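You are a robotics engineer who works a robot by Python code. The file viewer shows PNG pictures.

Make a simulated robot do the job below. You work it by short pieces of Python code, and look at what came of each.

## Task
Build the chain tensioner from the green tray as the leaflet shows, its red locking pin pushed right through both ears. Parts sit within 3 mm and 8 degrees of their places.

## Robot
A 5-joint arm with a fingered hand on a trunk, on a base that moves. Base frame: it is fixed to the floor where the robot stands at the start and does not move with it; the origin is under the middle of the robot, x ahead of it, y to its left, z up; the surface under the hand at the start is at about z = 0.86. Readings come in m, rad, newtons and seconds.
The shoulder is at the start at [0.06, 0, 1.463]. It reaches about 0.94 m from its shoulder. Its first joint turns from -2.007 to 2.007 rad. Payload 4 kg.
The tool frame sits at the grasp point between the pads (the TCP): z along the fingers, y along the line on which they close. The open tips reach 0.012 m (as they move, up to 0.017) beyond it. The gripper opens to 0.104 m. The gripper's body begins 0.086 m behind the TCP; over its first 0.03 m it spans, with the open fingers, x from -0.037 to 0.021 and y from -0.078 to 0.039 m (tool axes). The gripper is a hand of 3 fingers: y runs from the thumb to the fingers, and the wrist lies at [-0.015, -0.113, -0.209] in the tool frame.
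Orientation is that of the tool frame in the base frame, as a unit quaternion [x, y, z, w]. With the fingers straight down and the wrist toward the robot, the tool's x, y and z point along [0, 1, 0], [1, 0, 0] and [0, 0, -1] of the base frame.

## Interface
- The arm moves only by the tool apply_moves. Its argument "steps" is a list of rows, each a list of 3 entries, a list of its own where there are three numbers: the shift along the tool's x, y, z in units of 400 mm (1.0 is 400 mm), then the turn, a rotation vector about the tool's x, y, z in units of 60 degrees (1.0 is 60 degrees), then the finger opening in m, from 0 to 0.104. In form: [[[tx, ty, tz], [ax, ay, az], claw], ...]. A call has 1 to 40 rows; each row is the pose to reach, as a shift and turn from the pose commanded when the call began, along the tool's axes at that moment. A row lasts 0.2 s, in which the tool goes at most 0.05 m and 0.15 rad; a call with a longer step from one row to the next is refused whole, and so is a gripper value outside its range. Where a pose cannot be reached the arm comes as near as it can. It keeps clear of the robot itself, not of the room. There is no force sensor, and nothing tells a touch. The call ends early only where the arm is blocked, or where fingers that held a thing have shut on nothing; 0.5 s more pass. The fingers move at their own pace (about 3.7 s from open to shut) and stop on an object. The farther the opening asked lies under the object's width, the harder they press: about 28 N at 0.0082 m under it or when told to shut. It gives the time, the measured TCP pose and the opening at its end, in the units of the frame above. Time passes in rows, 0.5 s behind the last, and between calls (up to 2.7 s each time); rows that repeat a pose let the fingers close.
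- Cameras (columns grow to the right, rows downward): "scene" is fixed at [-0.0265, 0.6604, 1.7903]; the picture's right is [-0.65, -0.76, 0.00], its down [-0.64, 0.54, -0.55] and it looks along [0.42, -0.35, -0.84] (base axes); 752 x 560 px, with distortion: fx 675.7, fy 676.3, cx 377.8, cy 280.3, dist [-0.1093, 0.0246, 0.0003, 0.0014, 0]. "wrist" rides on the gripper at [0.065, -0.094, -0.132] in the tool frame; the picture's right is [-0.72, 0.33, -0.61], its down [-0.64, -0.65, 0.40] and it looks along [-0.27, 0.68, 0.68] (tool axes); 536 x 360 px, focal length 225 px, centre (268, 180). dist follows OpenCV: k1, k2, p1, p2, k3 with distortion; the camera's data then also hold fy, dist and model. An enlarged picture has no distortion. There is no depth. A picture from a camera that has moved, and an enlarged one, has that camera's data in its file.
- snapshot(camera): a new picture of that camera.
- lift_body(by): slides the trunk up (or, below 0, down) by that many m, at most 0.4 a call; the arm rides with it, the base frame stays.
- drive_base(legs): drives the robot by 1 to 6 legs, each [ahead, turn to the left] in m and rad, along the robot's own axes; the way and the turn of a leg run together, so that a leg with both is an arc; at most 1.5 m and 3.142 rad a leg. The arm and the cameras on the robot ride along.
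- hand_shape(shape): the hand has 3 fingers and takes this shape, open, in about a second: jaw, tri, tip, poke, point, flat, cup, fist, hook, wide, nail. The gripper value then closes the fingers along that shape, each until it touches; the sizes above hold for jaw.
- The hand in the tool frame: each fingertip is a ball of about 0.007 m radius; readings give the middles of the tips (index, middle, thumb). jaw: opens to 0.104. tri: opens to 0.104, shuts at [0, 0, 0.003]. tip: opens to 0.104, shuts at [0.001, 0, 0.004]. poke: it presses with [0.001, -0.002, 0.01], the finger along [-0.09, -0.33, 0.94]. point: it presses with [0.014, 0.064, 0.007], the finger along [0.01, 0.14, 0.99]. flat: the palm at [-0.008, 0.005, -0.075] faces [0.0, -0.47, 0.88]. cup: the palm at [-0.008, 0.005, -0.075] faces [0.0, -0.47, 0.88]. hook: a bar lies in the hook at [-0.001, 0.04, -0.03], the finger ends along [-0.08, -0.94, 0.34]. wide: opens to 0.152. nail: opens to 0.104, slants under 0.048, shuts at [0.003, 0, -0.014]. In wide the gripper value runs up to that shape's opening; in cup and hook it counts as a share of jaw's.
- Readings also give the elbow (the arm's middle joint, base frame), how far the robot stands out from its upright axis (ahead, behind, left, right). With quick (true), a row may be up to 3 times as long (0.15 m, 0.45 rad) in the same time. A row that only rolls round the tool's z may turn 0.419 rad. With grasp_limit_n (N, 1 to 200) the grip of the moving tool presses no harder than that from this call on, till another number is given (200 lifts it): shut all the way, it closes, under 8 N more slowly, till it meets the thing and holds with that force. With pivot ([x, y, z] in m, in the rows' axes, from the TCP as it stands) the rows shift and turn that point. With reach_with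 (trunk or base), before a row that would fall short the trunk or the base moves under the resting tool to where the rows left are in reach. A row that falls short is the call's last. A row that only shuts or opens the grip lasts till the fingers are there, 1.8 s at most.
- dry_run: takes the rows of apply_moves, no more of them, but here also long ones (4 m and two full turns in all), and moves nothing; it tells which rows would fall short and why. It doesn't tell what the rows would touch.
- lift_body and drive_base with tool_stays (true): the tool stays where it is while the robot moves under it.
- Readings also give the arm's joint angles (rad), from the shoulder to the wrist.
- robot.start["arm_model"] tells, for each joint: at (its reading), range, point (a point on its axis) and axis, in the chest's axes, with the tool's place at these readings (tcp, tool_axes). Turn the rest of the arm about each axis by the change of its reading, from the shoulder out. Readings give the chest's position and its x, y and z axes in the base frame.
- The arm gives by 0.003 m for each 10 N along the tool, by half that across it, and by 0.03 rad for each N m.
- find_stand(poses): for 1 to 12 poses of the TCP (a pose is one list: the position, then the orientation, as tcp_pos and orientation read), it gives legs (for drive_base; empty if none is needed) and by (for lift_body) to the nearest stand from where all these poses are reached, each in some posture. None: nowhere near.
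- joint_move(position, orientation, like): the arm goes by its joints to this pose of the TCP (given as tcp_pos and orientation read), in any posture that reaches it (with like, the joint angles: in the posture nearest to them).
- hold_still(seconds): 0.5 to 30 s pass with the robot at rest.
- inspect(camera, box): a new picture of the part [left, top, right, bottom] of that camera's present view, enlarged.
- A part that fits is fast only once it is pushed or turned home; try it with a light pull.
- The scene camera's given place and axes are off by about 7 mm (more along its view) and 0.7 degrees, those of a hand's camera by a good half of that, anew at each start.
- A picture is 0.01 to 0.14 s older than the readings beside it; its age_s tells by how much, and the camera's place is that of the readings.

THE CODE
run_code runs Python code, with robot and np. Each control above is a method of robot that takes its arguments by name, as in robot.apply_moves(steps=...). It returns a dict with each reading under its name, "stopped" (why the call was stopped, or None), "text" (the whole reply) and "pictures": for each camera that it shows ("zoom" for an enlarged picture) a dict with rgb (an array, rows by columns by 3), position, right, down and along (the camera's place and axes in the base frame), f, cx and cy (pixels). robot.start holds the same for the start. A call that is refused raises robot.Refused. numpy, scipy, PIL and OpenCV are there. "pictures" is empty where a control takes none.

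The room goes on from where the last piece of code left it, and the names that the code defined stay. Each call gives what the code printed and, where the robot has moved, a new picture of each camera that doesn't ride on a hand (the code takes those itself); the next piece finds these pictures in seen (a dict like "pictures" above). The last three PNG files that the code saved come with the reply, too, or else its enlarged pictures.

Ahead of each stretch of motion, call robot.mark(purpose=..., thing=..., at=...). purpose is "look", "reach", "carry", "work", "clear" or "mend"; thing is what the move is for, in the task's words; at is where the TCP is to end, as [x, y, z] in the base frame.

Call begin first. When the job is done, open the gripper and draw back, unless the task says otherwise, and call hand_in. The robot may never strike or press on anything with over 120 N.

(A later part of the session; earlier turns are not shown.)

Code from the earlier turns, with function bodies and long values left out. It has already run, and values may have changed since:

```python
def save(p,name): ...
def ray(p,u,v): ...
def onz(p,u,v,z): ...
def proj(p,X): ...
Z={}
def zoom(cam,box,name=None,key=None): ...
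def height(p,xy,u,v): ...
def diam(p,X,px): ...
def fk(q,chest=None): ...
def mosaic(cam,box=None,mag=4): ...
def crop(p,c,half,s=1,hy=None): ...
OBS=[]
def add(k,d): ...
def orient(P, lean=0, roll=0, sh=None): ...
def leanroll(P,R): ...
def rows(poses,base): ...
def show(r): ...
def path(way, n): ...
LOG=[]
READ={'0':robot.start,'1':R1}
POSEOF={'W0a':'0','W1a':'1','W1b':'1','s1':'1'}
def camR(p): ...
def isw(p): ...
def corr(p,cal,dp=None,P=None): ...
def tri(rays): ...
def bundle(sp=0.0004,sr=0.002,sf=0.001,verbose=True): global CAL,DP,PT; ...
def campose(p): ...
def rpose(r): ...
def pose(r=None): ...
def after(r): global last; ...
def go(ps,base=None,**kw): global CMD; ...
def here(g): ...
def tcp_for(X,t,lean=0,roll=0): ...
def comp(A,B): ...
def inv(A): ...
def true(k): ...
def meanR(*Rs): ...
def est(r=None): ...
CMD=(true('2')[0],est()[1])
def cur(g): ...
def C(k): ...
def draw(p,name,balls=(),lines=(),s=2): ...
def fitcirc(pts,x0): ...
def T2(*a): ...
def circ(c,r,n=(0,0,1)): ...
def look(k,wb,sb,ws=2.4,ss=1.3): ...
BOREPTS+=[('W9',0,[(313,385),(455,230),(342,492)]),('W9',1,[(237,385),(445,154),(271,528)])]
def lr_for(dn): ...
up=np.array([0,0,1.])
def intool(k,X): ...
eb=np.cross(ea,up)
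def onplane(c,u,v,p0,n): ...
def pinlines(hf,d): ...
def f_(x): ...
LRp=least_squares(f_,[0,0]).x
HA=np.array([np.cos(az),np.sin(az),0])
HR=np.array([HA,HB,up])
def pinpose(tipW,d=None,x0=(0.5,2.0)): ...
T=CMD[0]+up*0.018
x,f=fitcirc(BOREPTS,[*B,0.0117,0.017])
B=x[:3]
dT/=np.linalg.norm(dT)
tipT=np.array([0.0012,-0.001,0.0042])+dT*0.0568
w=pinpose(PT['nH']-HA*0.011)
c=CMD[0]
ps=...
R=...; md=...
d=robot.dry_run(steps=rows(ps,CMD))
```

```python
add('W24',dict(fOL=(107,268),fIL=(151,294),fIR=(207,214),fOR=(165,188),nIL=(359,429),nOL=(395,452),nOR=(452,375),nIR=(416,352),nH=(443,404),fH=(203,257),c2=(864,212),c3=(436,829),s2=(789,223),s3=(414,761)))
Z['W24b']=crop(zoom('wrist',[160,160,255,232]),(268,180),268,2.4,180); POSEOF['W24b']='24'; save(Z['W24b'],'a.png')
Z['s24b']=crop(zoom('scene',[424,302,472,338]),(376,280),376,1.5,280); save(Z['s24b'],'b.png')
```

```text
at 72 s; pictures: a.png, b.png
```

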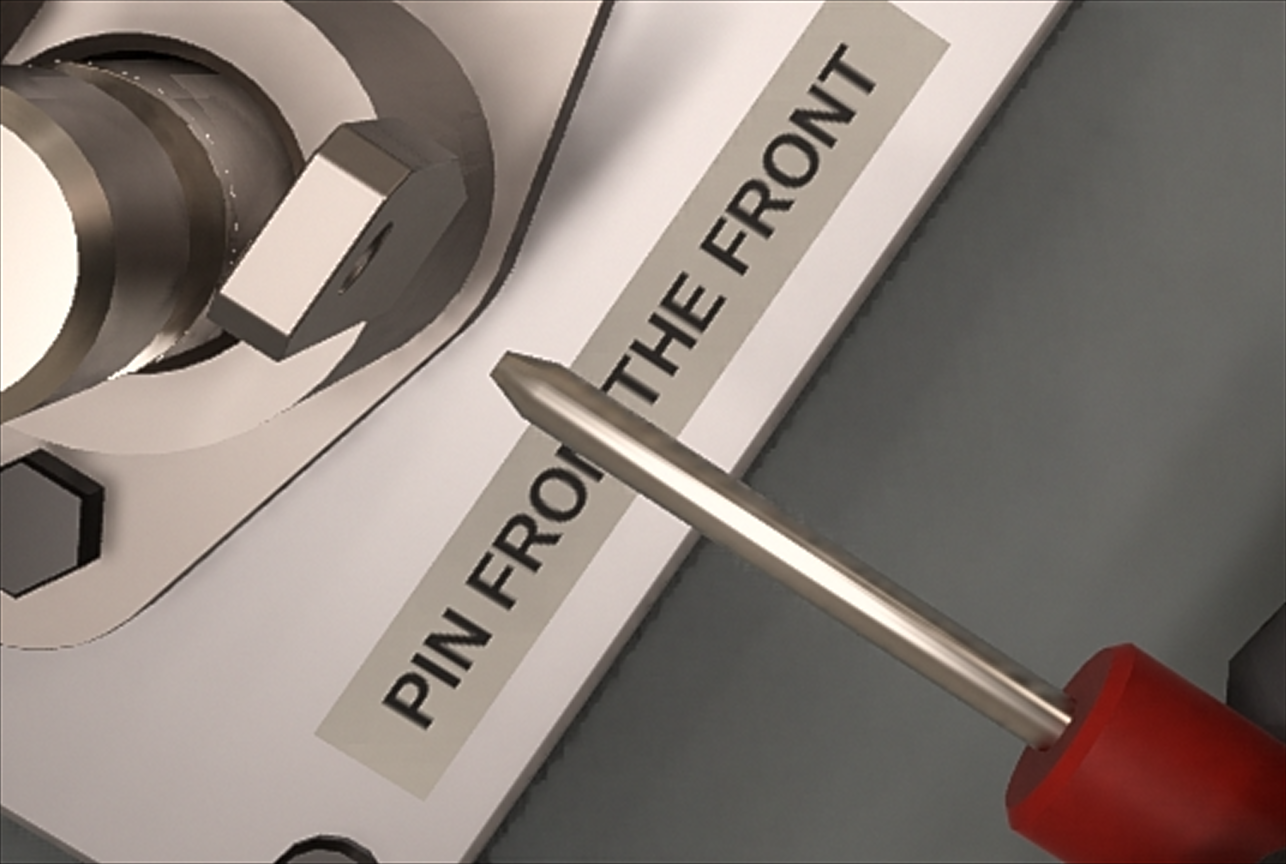

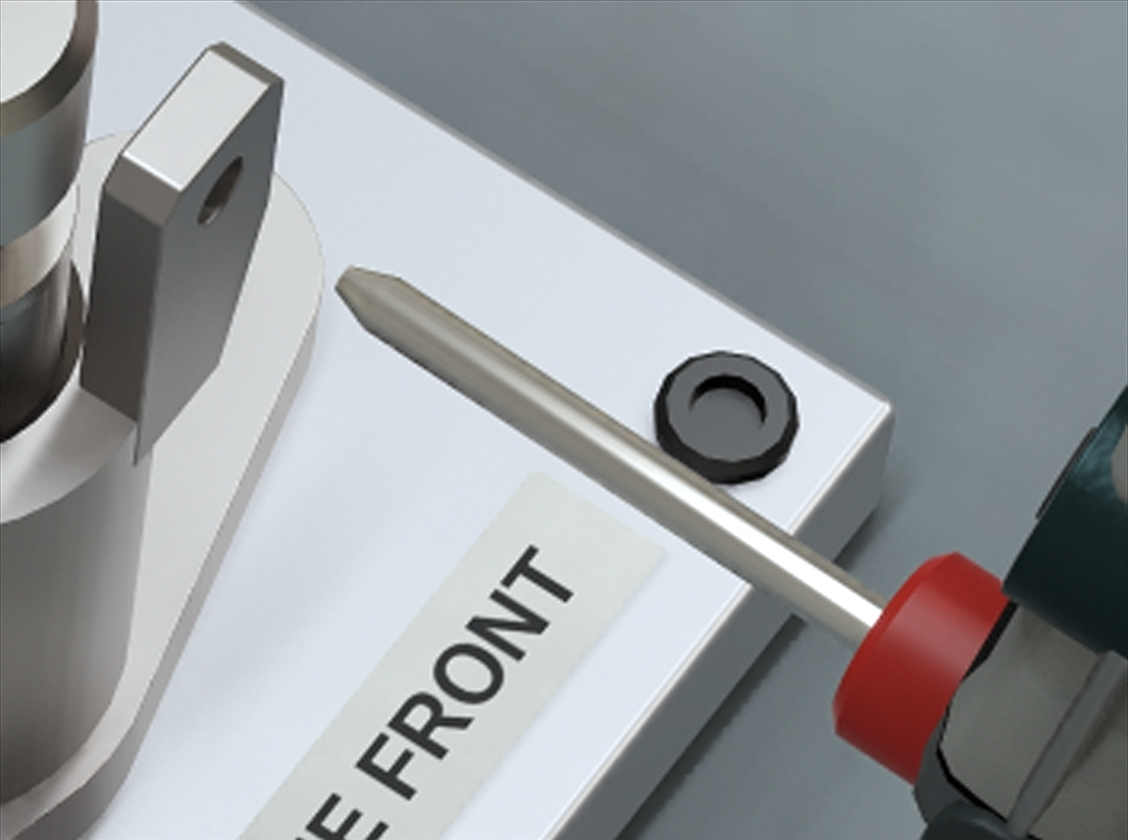

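```python
add('W24b',dict(nIL=(219,292),nOL=(288,335),nOR=(388,198),nIR=(319,155),nH=(366,258)))
add('s24b',dict(nIL=(123,153),nOL=(181,193),nOR=(270,84),nIR=(212,46),nH=(220,191)))
sd=bundle(sp=0.0007,verbose=False); x,f=fitcirc(BOREPTS,[*B,0.0117,0.017]); B=x[:3]; print(CAL*1e3,B,DP['24']*1e3,(true('24')[0]-CMD[0])*1e3)
H0,e=T2(('W24b',366,258),('s24b',220,191)); print('hole',HR@(H0-PT['nH'])*1e3,e, HR@(PT['fH']-PT['nH'])*1e3)
tp_,e=T2(('W24b',498,363),('s24b',345,278)); print('tip',HR@(tp_-H0)*1e3,e)
hd_,e=T2(('W24b',1070,736),('s24b',896.5,641.5)); print('head',HR@(hd_-H0)*1e3,e)
print(intool('24',tp_),intool('24',hd_),tipT*1e3,dT)
d=(tp_-hd_)/np.linalg.norm(tp_-hd_)
L=pinlines(hd_+d*0.0012,d)+[circ(PT['nH'],0.0025,HA),[PT['nH']+HA*0.03,PT['nH']-HA*0.06]]
draw(C('W24b'),'a.png',lines=L,s=1);draw(C('s24b'),'b.png',lines=L,s=1)
```

```text
[ 6.8298 -5.0778 -4.3031  1.6021  4.3972 -1.5195  8.7819 -6.3224  0.8735  0.9796 -2.4304 -2.2287 -0.0265  0.2126] [0.321  0.2887 0.9227] [ 0.1481  0.4981  0.0523 -0.7169 -0.2331  0.1247] [ 1.4726  1.0064 -0.019 ]
hole [-0.0656  0.1379  0.2861] [np.float64(3.3440746787676536e-05), np.float64(3.344074678755082e-05)] [28.7971  0.0999  0.265 ]
tip [-10.1516   0.8881   0.5464] [np.float64(8.397285269385448e-05), np.float64(8.39728526938441e-05)]
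head [-52.8826   1.4244  -0.7582] [np.float64(8.633800702956553e-06), np.float64(8.633800702901572e-06)]
[57.0402 -2.332  12.6413] [14.6074 -1.1266  7.5494] [57.3932 -1.9082 12.4303] [ 0.9893 -0.016   0.1449]
at 72 s; pictures: a.png, b.png
```

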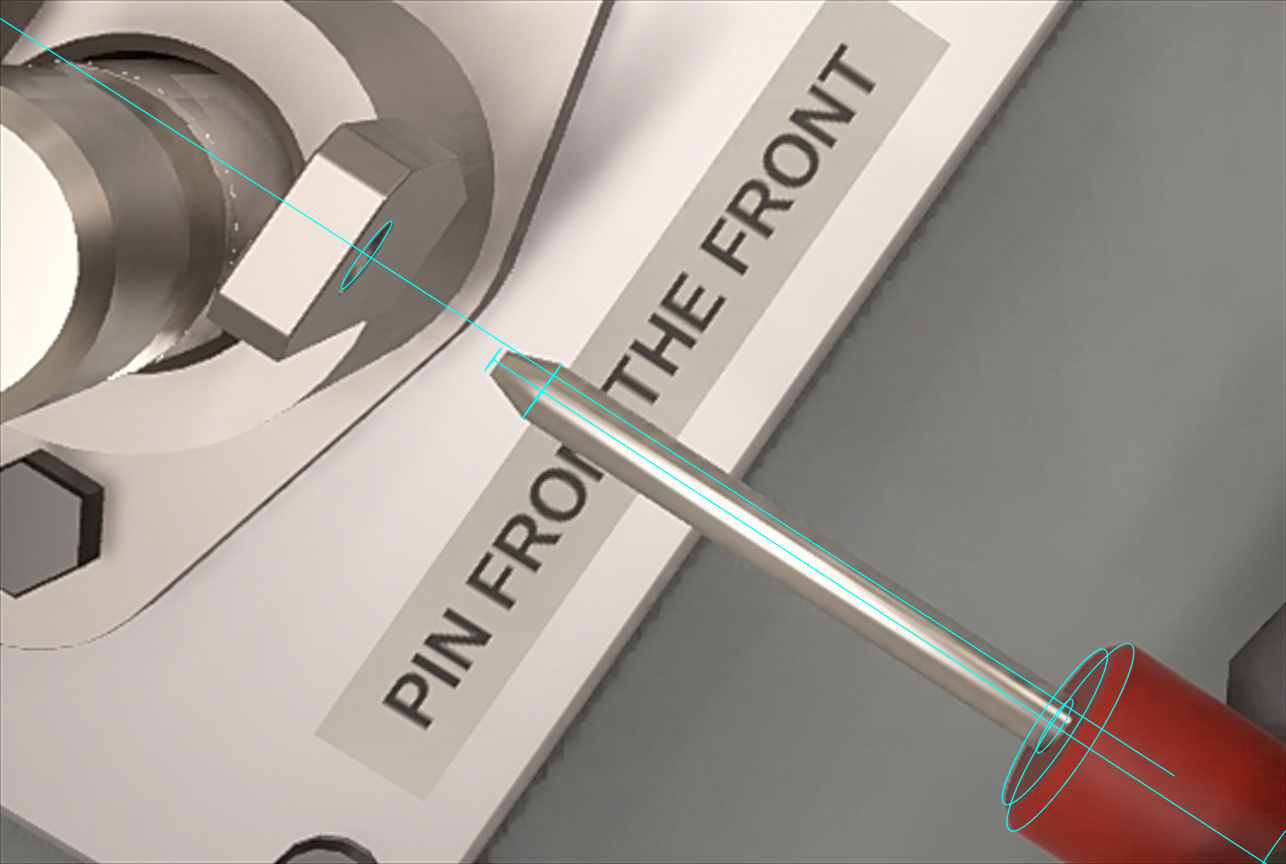

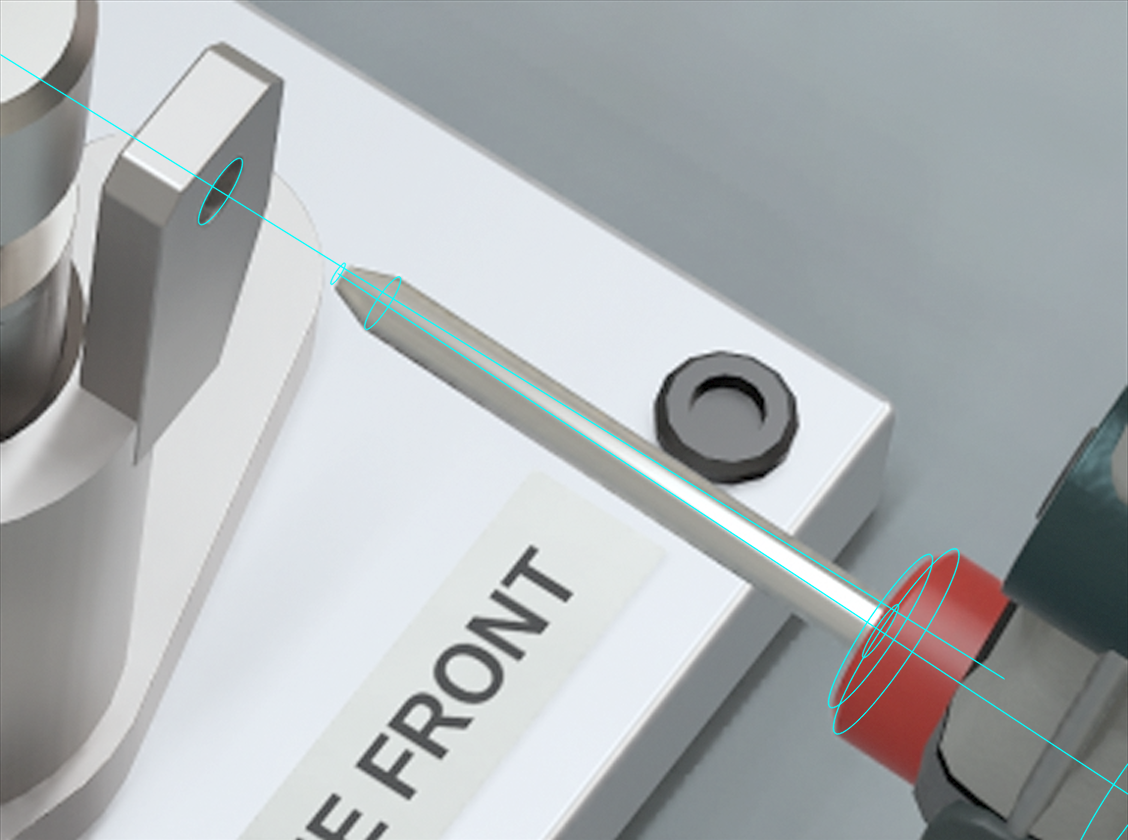

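```python
tipT=CMD[1].T@(tp_-CMD[0]); dT=CMD[1].T@d
HD=HA+up*0.005; HD/=np.linalg.norm(HD)
def at(s,g=0): return [*pinpose(H0+HA*s,HD,(0.5,2.3)),g]
way=[cur(0),at(-0.005),at(0.001),at(0.008)]
robot.mark(purpose='work',thing='red locking pin through the front ear',at=[float(v) for v in way[-1][:3]])
go(path(way,10),CMD)
look('25',[155,140,305,241],[408,290,472,338])
```

```text
{'stopped': None, 'clock': 74.6, 'tcp_pos': [0.257, 0.2597, 0.9455], 'orientation': [0.933, 0.075, 0.013, -0.351], 'gripper_width': 0.0072, 'fingertips': [[0.0014, 0.0113, 0.0038], [-0.0086, -0.0032, -0.0542], [0.001, -0.0132, 0.0036]], 'joint angles': [-0.871, 1.274, 0.0, 2.168, 0.0, -0.403, 2.307], 'chest position': [-0.0, 0.0011, 1.4628]}
P [0.2583 0.2602 0.9468] err mm cam [0.9814 0.6639 0.273 ] read [-0.2745  0.1934 -1.0697] fk [-0.105   0.5635 -0.5854]
rot mrad [ 2.7558 -1.6495 -3.3975] [ 2.1642 -2.8763 -2.2837] [ 2.3523 -1.7148 -1.8916]
at 75 s; pictures: scene, a.png, b.png
```

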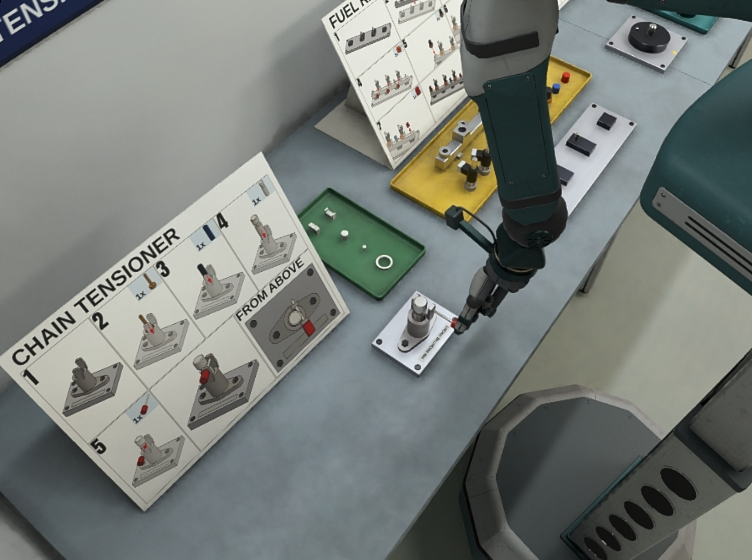

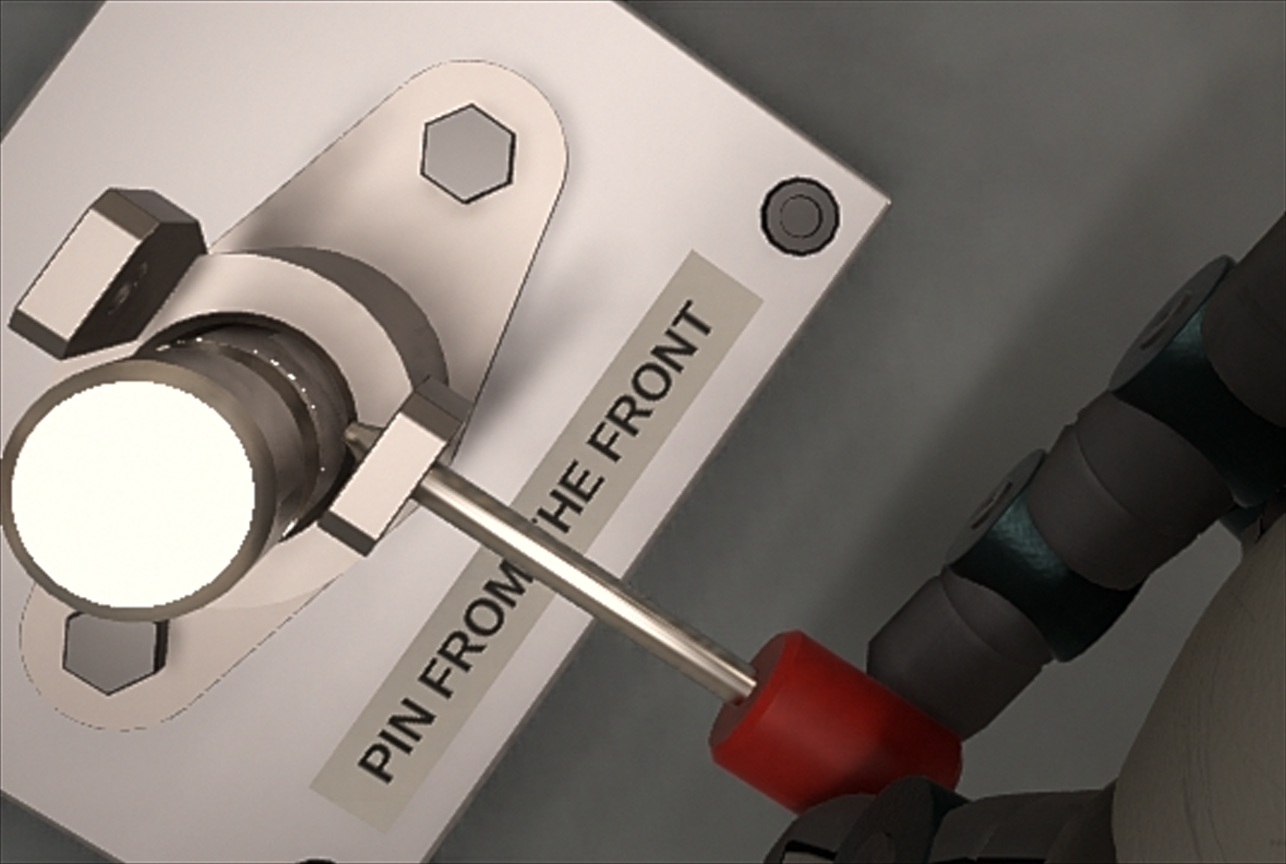

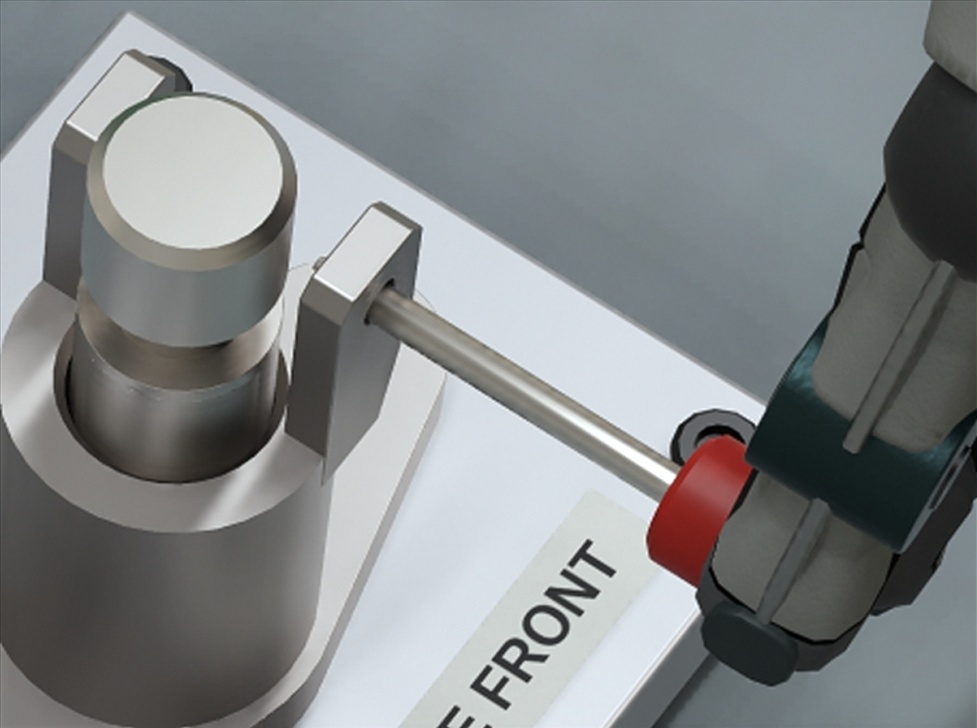

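```python
del READ['25']
way=[cur(0),at(0.017),at(0.027),at(0.037)]
robot.mark(purpose='work',thing='red locking pin through both ears',at=[float(v) for v in way[-1][:3]])
go(path(way,12),CMD)
look('26',[155,140,305,241],[400,286,464,334])
```

```text
{'stopped': None, 'clock': 77.1, 'tcp_pos': [0.2836, 0.2658, 0.9465], 'orientation': [0.934, 0.075, 0.014, -0.349], 'gripper_width': 0.0072, 'fingertips': [[0.0014, 0.0113, 0.0038], [-0.0086, -0.0032, -0.0542], [0.0004, -0.0136, 0.0026]], 'joint angles': [-0.817, 1.262, 0.0, 2.11, 0.0, -0.333, 2.251], 'chest position': [-0.0001, 0.0011, 1.4628]}
P [0.2852 0.2666 0.9468] err mm cam [-0.3117  0.4516  0.2077] read [-1.9078 -0.3301 -0.1024] fk [-0.475   0.9388 -0.6768]
rot mrad [ 6.083  -5.8771 -2.0509] [ 4.3295 -3.5267 -3.1317] [ 4.9954 -4.4989 -0.1264]
at 77 s; pictures: scene, a.png, b.png
```

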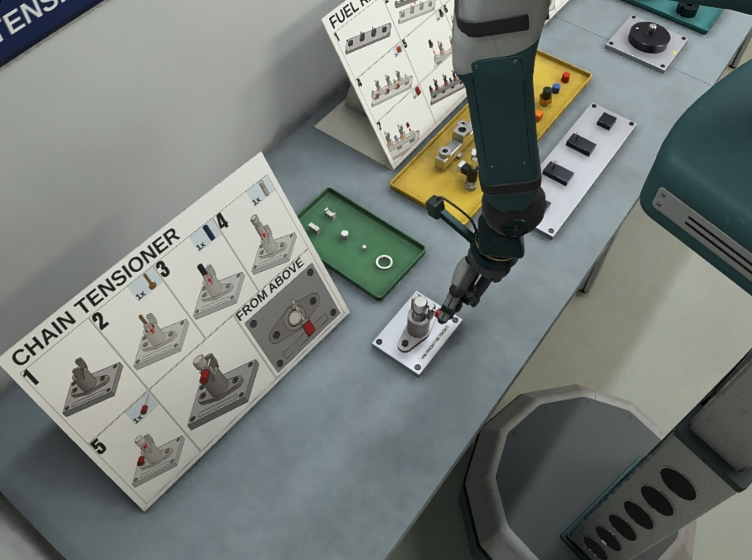

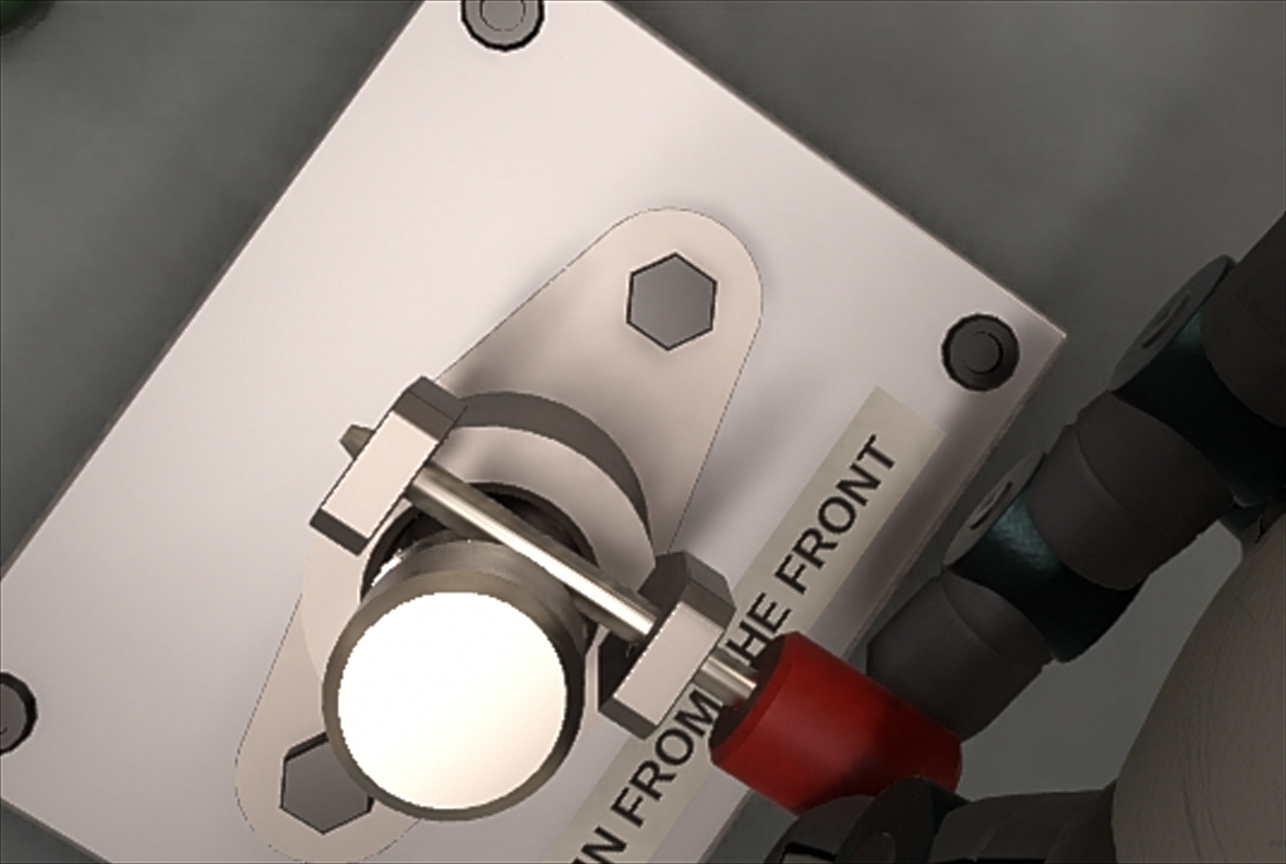

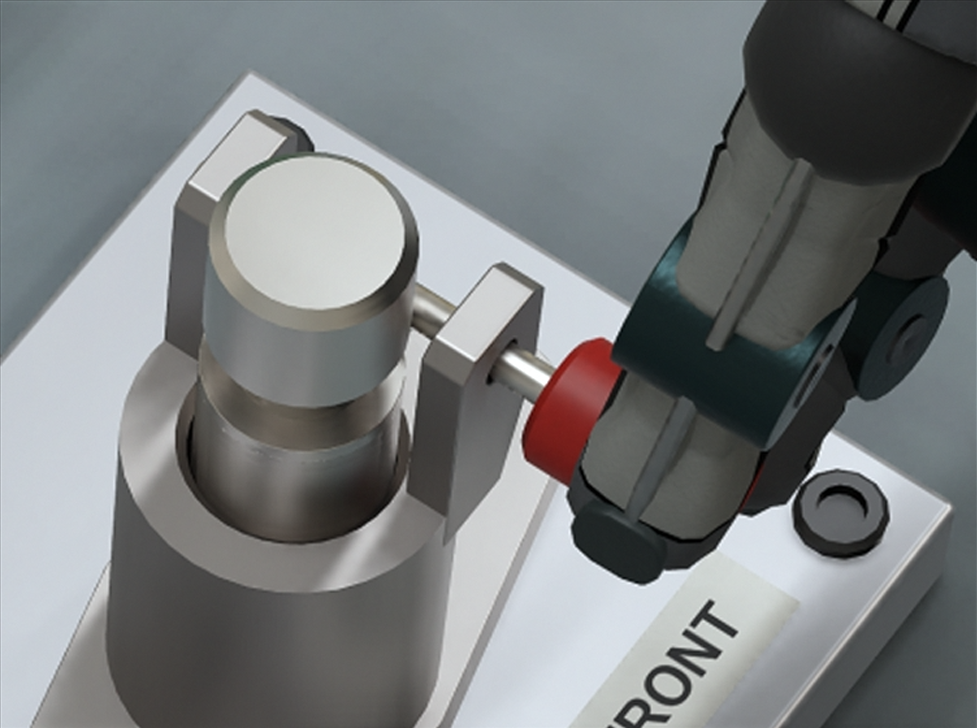

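```python
del READ['26']
way=[cur(0),at(0.0455)]
robot.mark(purpose='work',thing='red locking pin: press home',at=[float(v) for v in way[-1][:3]])
go(path(way,6),CMD)
look('27',[182,175,282,242],[400,286,464,334]); del READ['27']
```

```text
{'stopped': None, 'clock': 78.8, 'tcp_pos': [0.2922, 0.2671, 0.946], 'orientation': [0.935, 0.076, 0.014, -0.347], 'gripper_width': 0.0077, 'fingertips': [[0.0008, 0.0104, 0.004], [-0.0075, -0.0036, -0.0569], [-0.0003, -0.0127, 0.0032]], 'joint angles': [-0.803, 1.258, 0.0, 2.093, 0.0, -0.309, 2.238], 'chest position': [-0.0005, 0.0011, 1.4628]}
P [0.2948 0.2677 0.9463] err mm cam [ 1.0129 -0.3721 -0.359 ] read [-1.5833 -0.9704 -0.6106] fk [-1.4314  0.6145 -0.4003]
rot mrad [ 4.3741 -4.243  -3.3592] [ 1.5009 -4.1208 -1.4482] [ 3.5435 -3.0047 -1.1771]
at 79 s; pictures: scene, a.png, b.png
```

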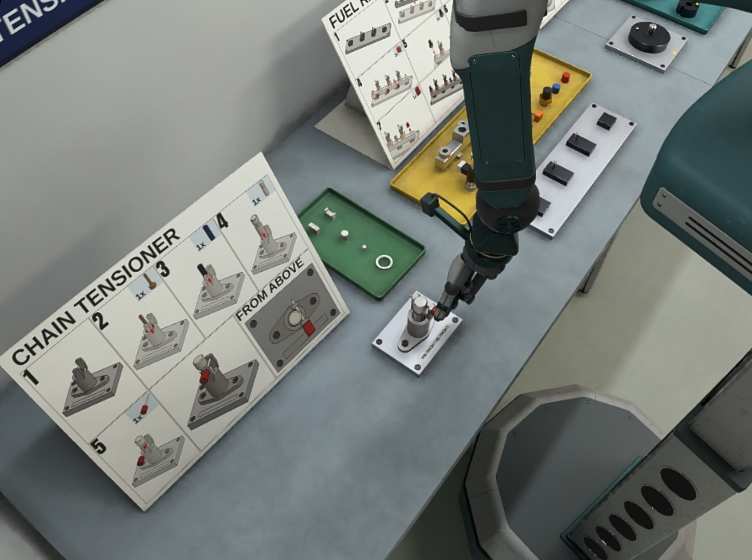

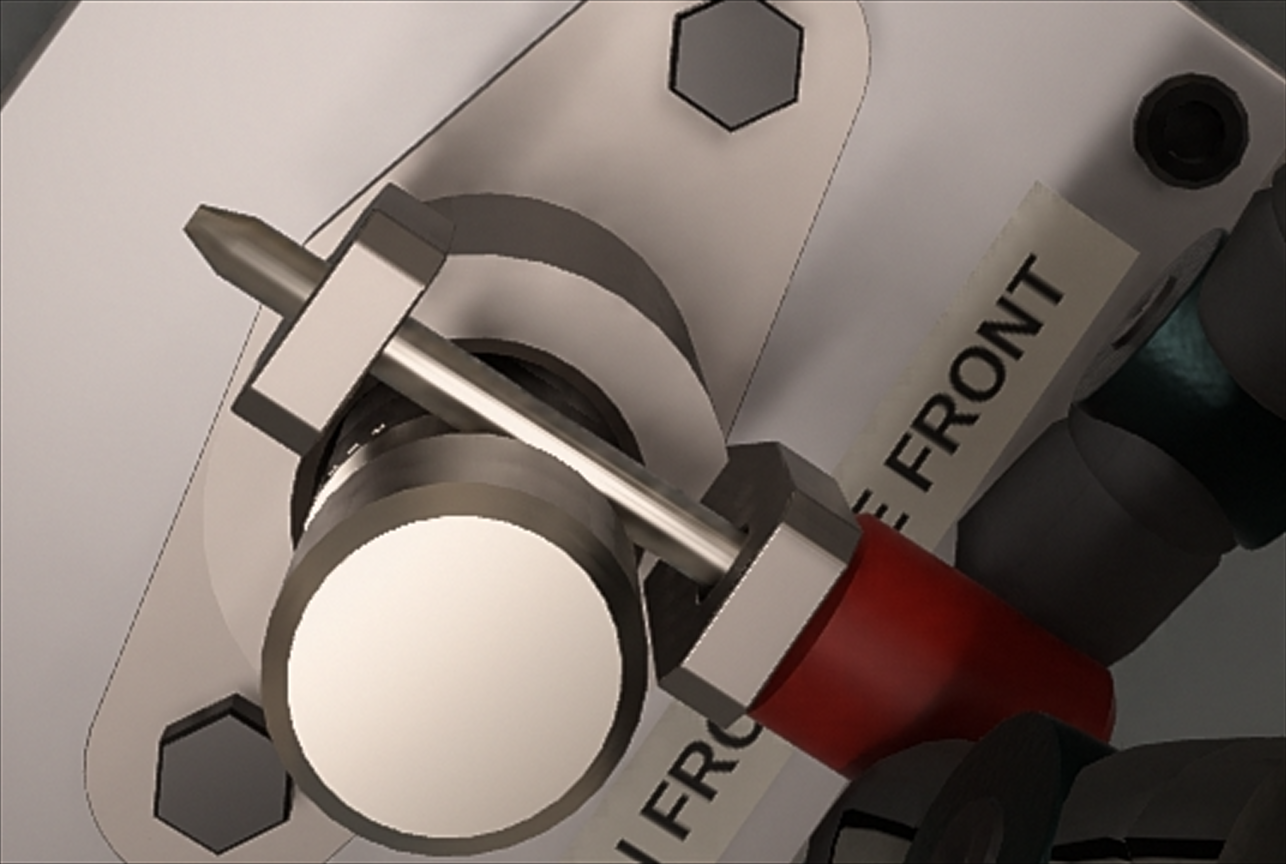

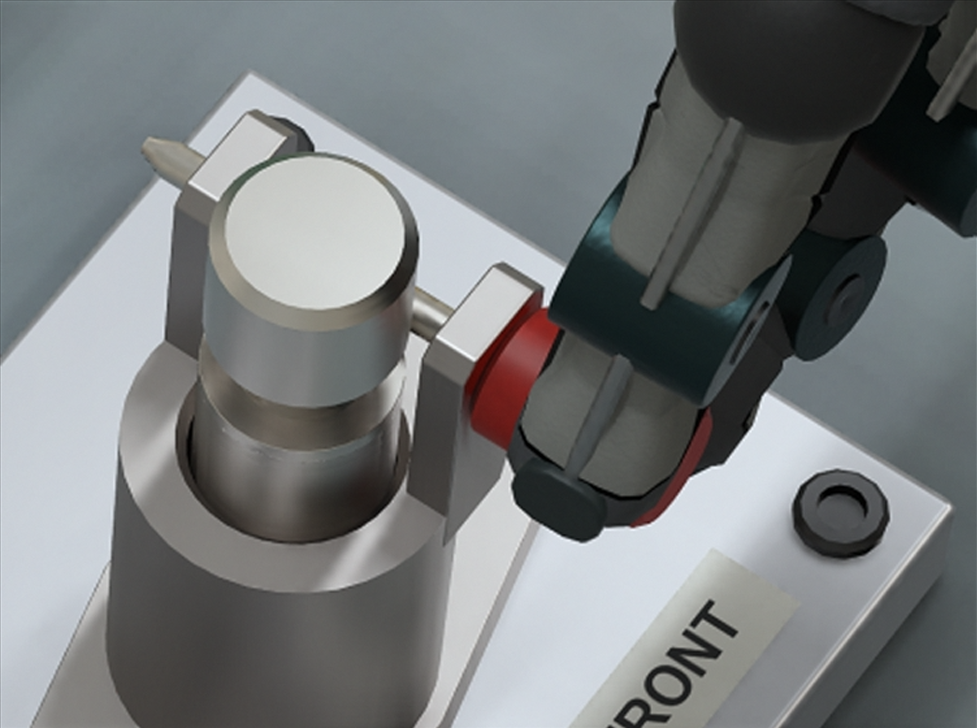

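```python
way=[cur(0),at(0.0415)]
robot.mark(purpose='work',thing='red locking pin: light pull to check it',at=[float(v) for v in way[-1][:3]])
go(path(way,6),CMD,grasp_limit_n=2)
look('28',[182,175,282,242],[400,286,464,334]); del READ['28']
```

```text
{'stopped': None, 'clock': 80.2, 'tcp_pos': [0.2906, 0.2663, 0.9452], 'orientation': [0.934, 0.076, 0.014, -0.348], 'gripper_width': 0.0084, 'fingertips': [[0.001, 0.0113, 0.0049], [-0.0077, -0.0034, -0.0516], [0.0005, -0.0138, 0.0027]], 'joint angles': [-0.808, 1.26, 0.0, 2.1, 0.0, -0.318, 2.243], 'chest position': [0.0001, 0.0011, 1.4628]}
P [0.2909 0.266  0.9469] err mm cam [ 0.9922 -1.1767  0.2854] read [ 0.7111 -0.8574 -1.4068] fk [-0.203   0.4305 -0.708 ]
rot mrad [ 4.6985 -3.8024 -1.5645] [ 3.3122 -4.1702 -1.2793] [ 3.1347 -2.8212 -1.1587]
at 80 s; pictures: scene, a.png, b.png
```

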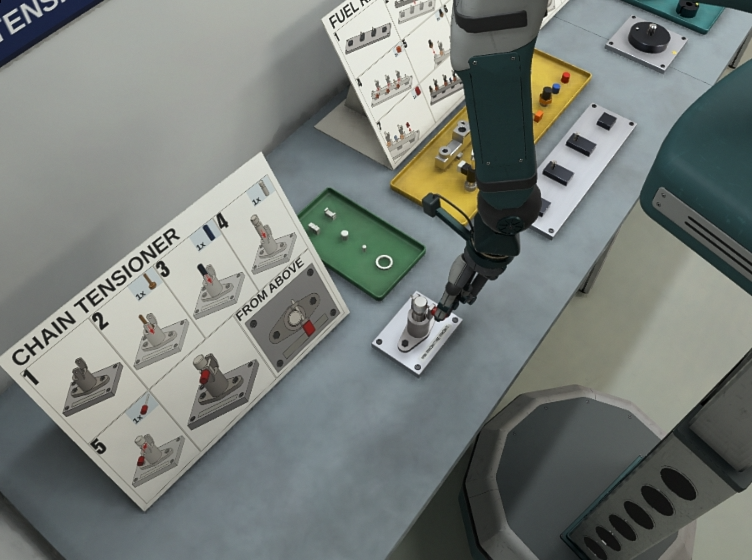

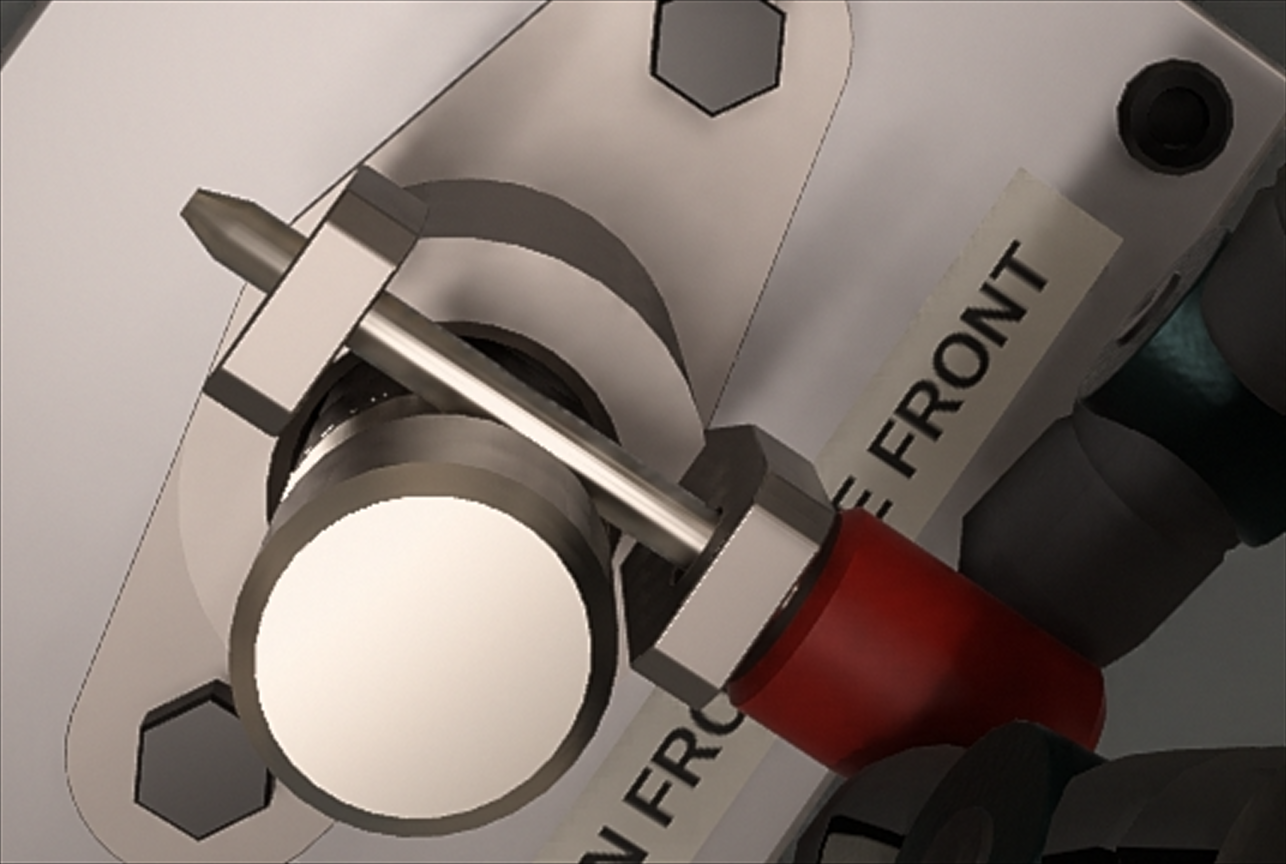

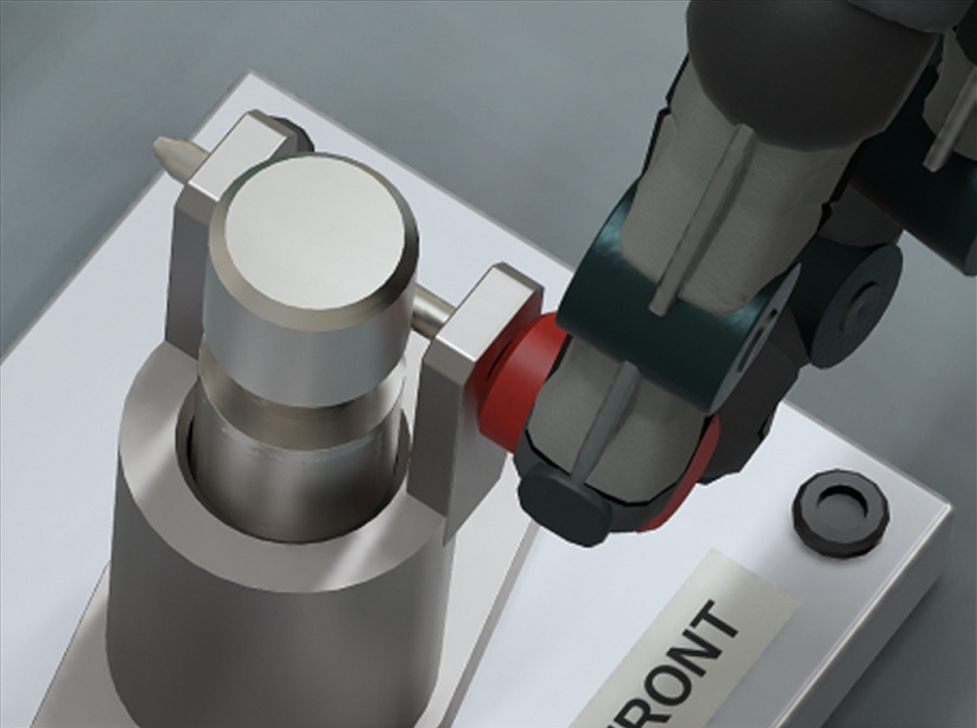

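```python
READ['27']=LOG[-2][1];READ['28']=LOG[-1][1]
add('W27',dict(fOL=(250,385),fIL=(320,431),fIR=(425,286),fOR=(356,240),nIL=(682,665),nOL=(746,708),nOR=(847,566),nIR=(783,523),s2=(1194,130)))
add('W28',dict(fOL=(219,365),fIL=(290,412),fIR=(396,268),fOR=(327,222),nIL=(655,645),nOL=(720,688),nOR=(820,546),nIR=(756,504),s2=(1177,116)))
sd=bundle(sp=0.0008,verbose=False); print(CAL*1e3)
for k,a,b,c_,d_ in(('27',(192,218),(147,145),(808,613),(510,368)),('28',(189,201),(159,144),(798,605),(521,371))):
    t_,e=T2(('W'+k,*a),('s'+k,*b)); h_,e2=T2(('W'+k,*c_),('s'+k,*d_))
    print(k,'tip',HR@(t_-PT['nH'])*1e3,'head',HR@(h_-PT['nH'])*1e3,e[0],e2[0],'tcp err',HR@(true(k)[0]-LOG[-2 if k=='27' else -1][0][0])*1e3)
print(HR@(PT['fH']-PT['nH'])*1e3, HR@(true('24')[0]-LOG[-5][0][0])*1e3)
```

```text
[ 6.519  -4.811  -4.5967  1.3883  4.0287 -1.3282  8.713  -6.7196  0.6953  1.0149 -2.3121 -2.0921 -0.0199  0.212 ]
27 tip [41.7222  0.2382 -0.1704] head [-1.1106 -0.1019 -0.0901] 5.736075305031414e-05 0.00014105450502453716 tcp err [-0.394  -0.1036 -0.1948]
28 tip [40.6045 -0.4094  0.1932] head [-2.2448 -0.2262  0.316 ] 7.586348568520026e-05 0.000118767576550207 tcp err [ 1.6823 -0.1423  0.0903]
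[28.8112  0.1015  0.2505] [1.791  0.2793 0.0207]
at 80 s; pictures: none, as the robot has not moved
```

```python
way=[cur(0),at(0.0485)]
robot.mark(purpose='work',thing='red locking pin: press home',at=[float(v) for v in way[-1][:3]])
go(path(way,8),CMD,grasp_limit_n=18)
look('29',[182,175,282,242],[400,286,464,334]); del READ['29']
```

```text
{'stopped': None, 'clock': 82.1, 'tcp_pos': [0.2927, 0.2662, 0.9446], 'orientation': [0.935, 0.076, 0.013, -0.346], 'gripper_width': 0.0058, 'fingertips': [[0.0016, 0.009, 0.0042], [-0.008, -0.0024, -0.0578], [-0.001, -0.0119, 0.003]], 'joint angles': [-0.798, 1.258, 0.0, 2.089, 0.0, -0.3, 2.232], 'chest position': [-0.0018, 0.0009, 1.4624]}
P [0.2936 0.2674 0.9474] err mm cam [-3.1268 -1.3255  0.8289] read [-4.0041 -2.5552 -2.0134] fk [-4.3547 -1.187  -1.2411]
rot mrad [ 4.3716 -2.3358 -0.0635] [ 0.0298 -2.2759 -0.7761] [ 0.1003  0.1875 -0.2021]
at 82 s; pictures: scene, a.png, b.png
```

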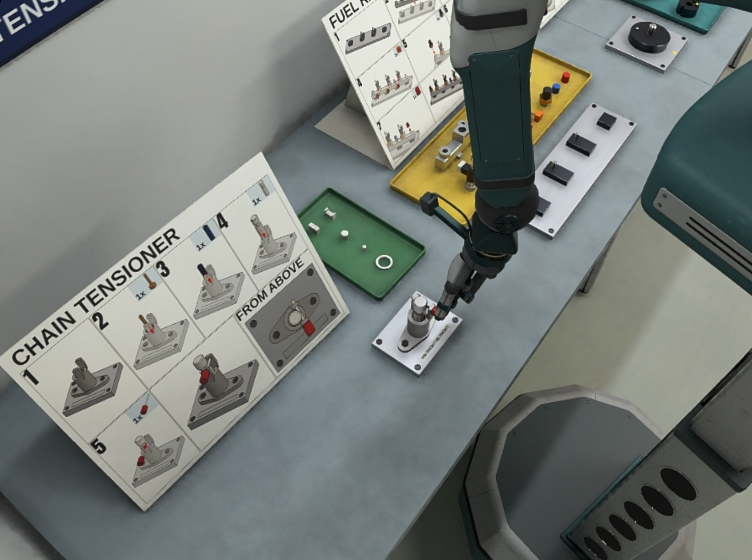

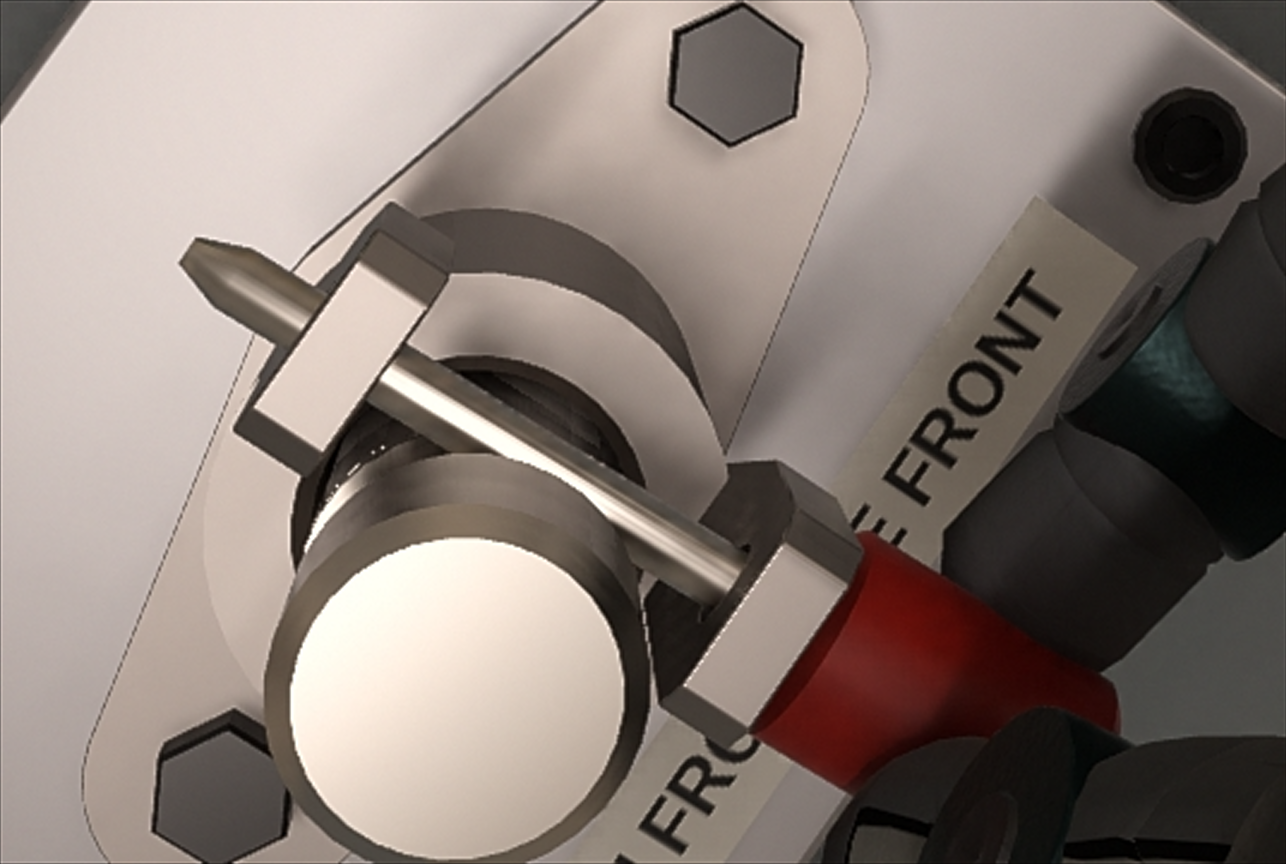

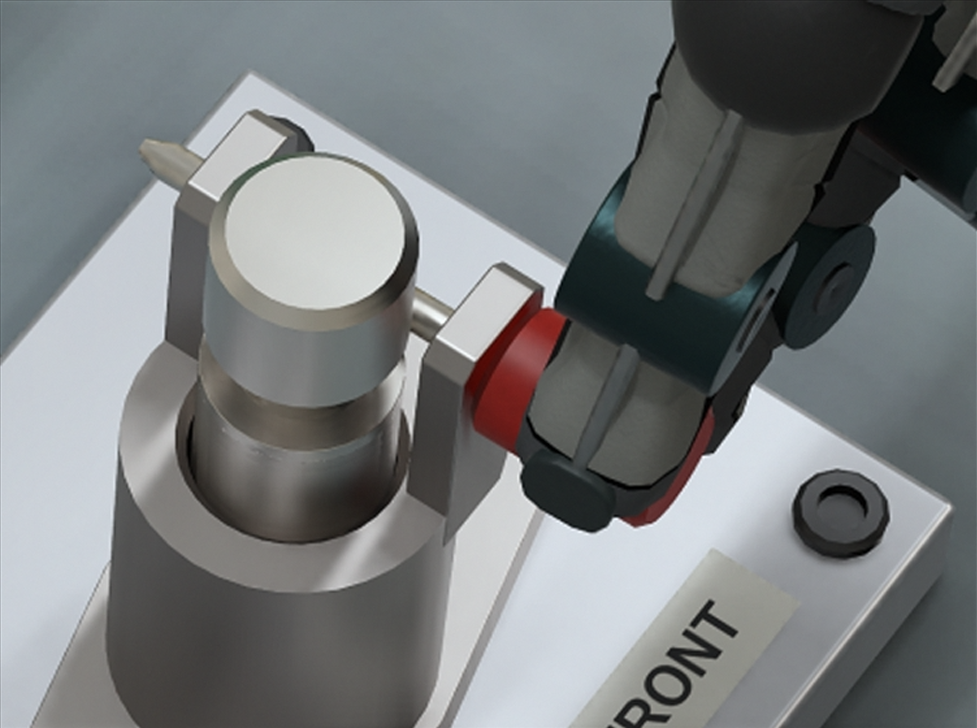

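```python
robot.mark(purpose='work',thing='red locking pin: light pull to check it',at=[float(v) for v in at(0.041)[:3]])
go(path([cur(0),at(0.044)],3),CMD)
go(path([cur(0),at(0.041)],5),CMD,grasp_limit_n=2)
look('30',[182,175,282,242],[400,286,464,334]); del READ['30']
```

```text
{'stopped': None, 'clock': 83.2, 'tcp_pos': [0.2927, 0.2658, 0.9452], 'orientation': [0.935, 0.075, 0.013, -0.346], 'gripper_width': 0.0059, 'fingertips': [[0.0016, 0.009, 0.0042], [-0.008, -0.0024, -0.0578], [-0.0001, -0.0116, 0.0038]], 'joint angles': [-0.803, 1.255, 0.0, 2.096, 0.0, -0.304, 2.239], 'chest position': [0.0003, -0.0002, 1.4629]}
P [0.2928 0.2681 0.9479] err mm cam [0.4768 0.3754 1.285 ] read [ 0.3771 -1.9281 -1.4092] fk [-0.0811 -1.3341  0.4237]
rot mrad [ 1.9105 -1.3498 -2.7537] [-0.7768 -1.7765 -2.6514] [-0.2693  0.4694 -2.1748]
{'stopped': None, 'clock': 84.7, 'tcp_pos': [0.2903, 0.2665, 0.9448], 'orientation': [0.935, 0.076, 0.013, -0.347], 'gripper_width': 0.0074, 'fingertips': [[0.0012, 0.0101, 0.0048], [-0.0082, -0.004, -0.053], [0.0016, -0.013, 0.0035]], 'joint angles': [-0.806, 1.255, 0.0, 2.101, 0.0, -0.312, 2.243], 'chest position': [0.0005, -0.0003, 1.4629]}
P [0.2898 0.2674 0.9493] err mm cam [0.4106 0.3267 2.6585] read [ 0.8979 -0.5433 -1.8063] fk [ 1.6391 -0.8746  0.7922]
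rot mrad [ 2.3462 -2.161  -2.7525] [ 0.5004 -2.4494 -0.7612] [ 1.5911 -1.4638 -3.1594]
at 85 s; pictures: scene, a.png, b.png
```

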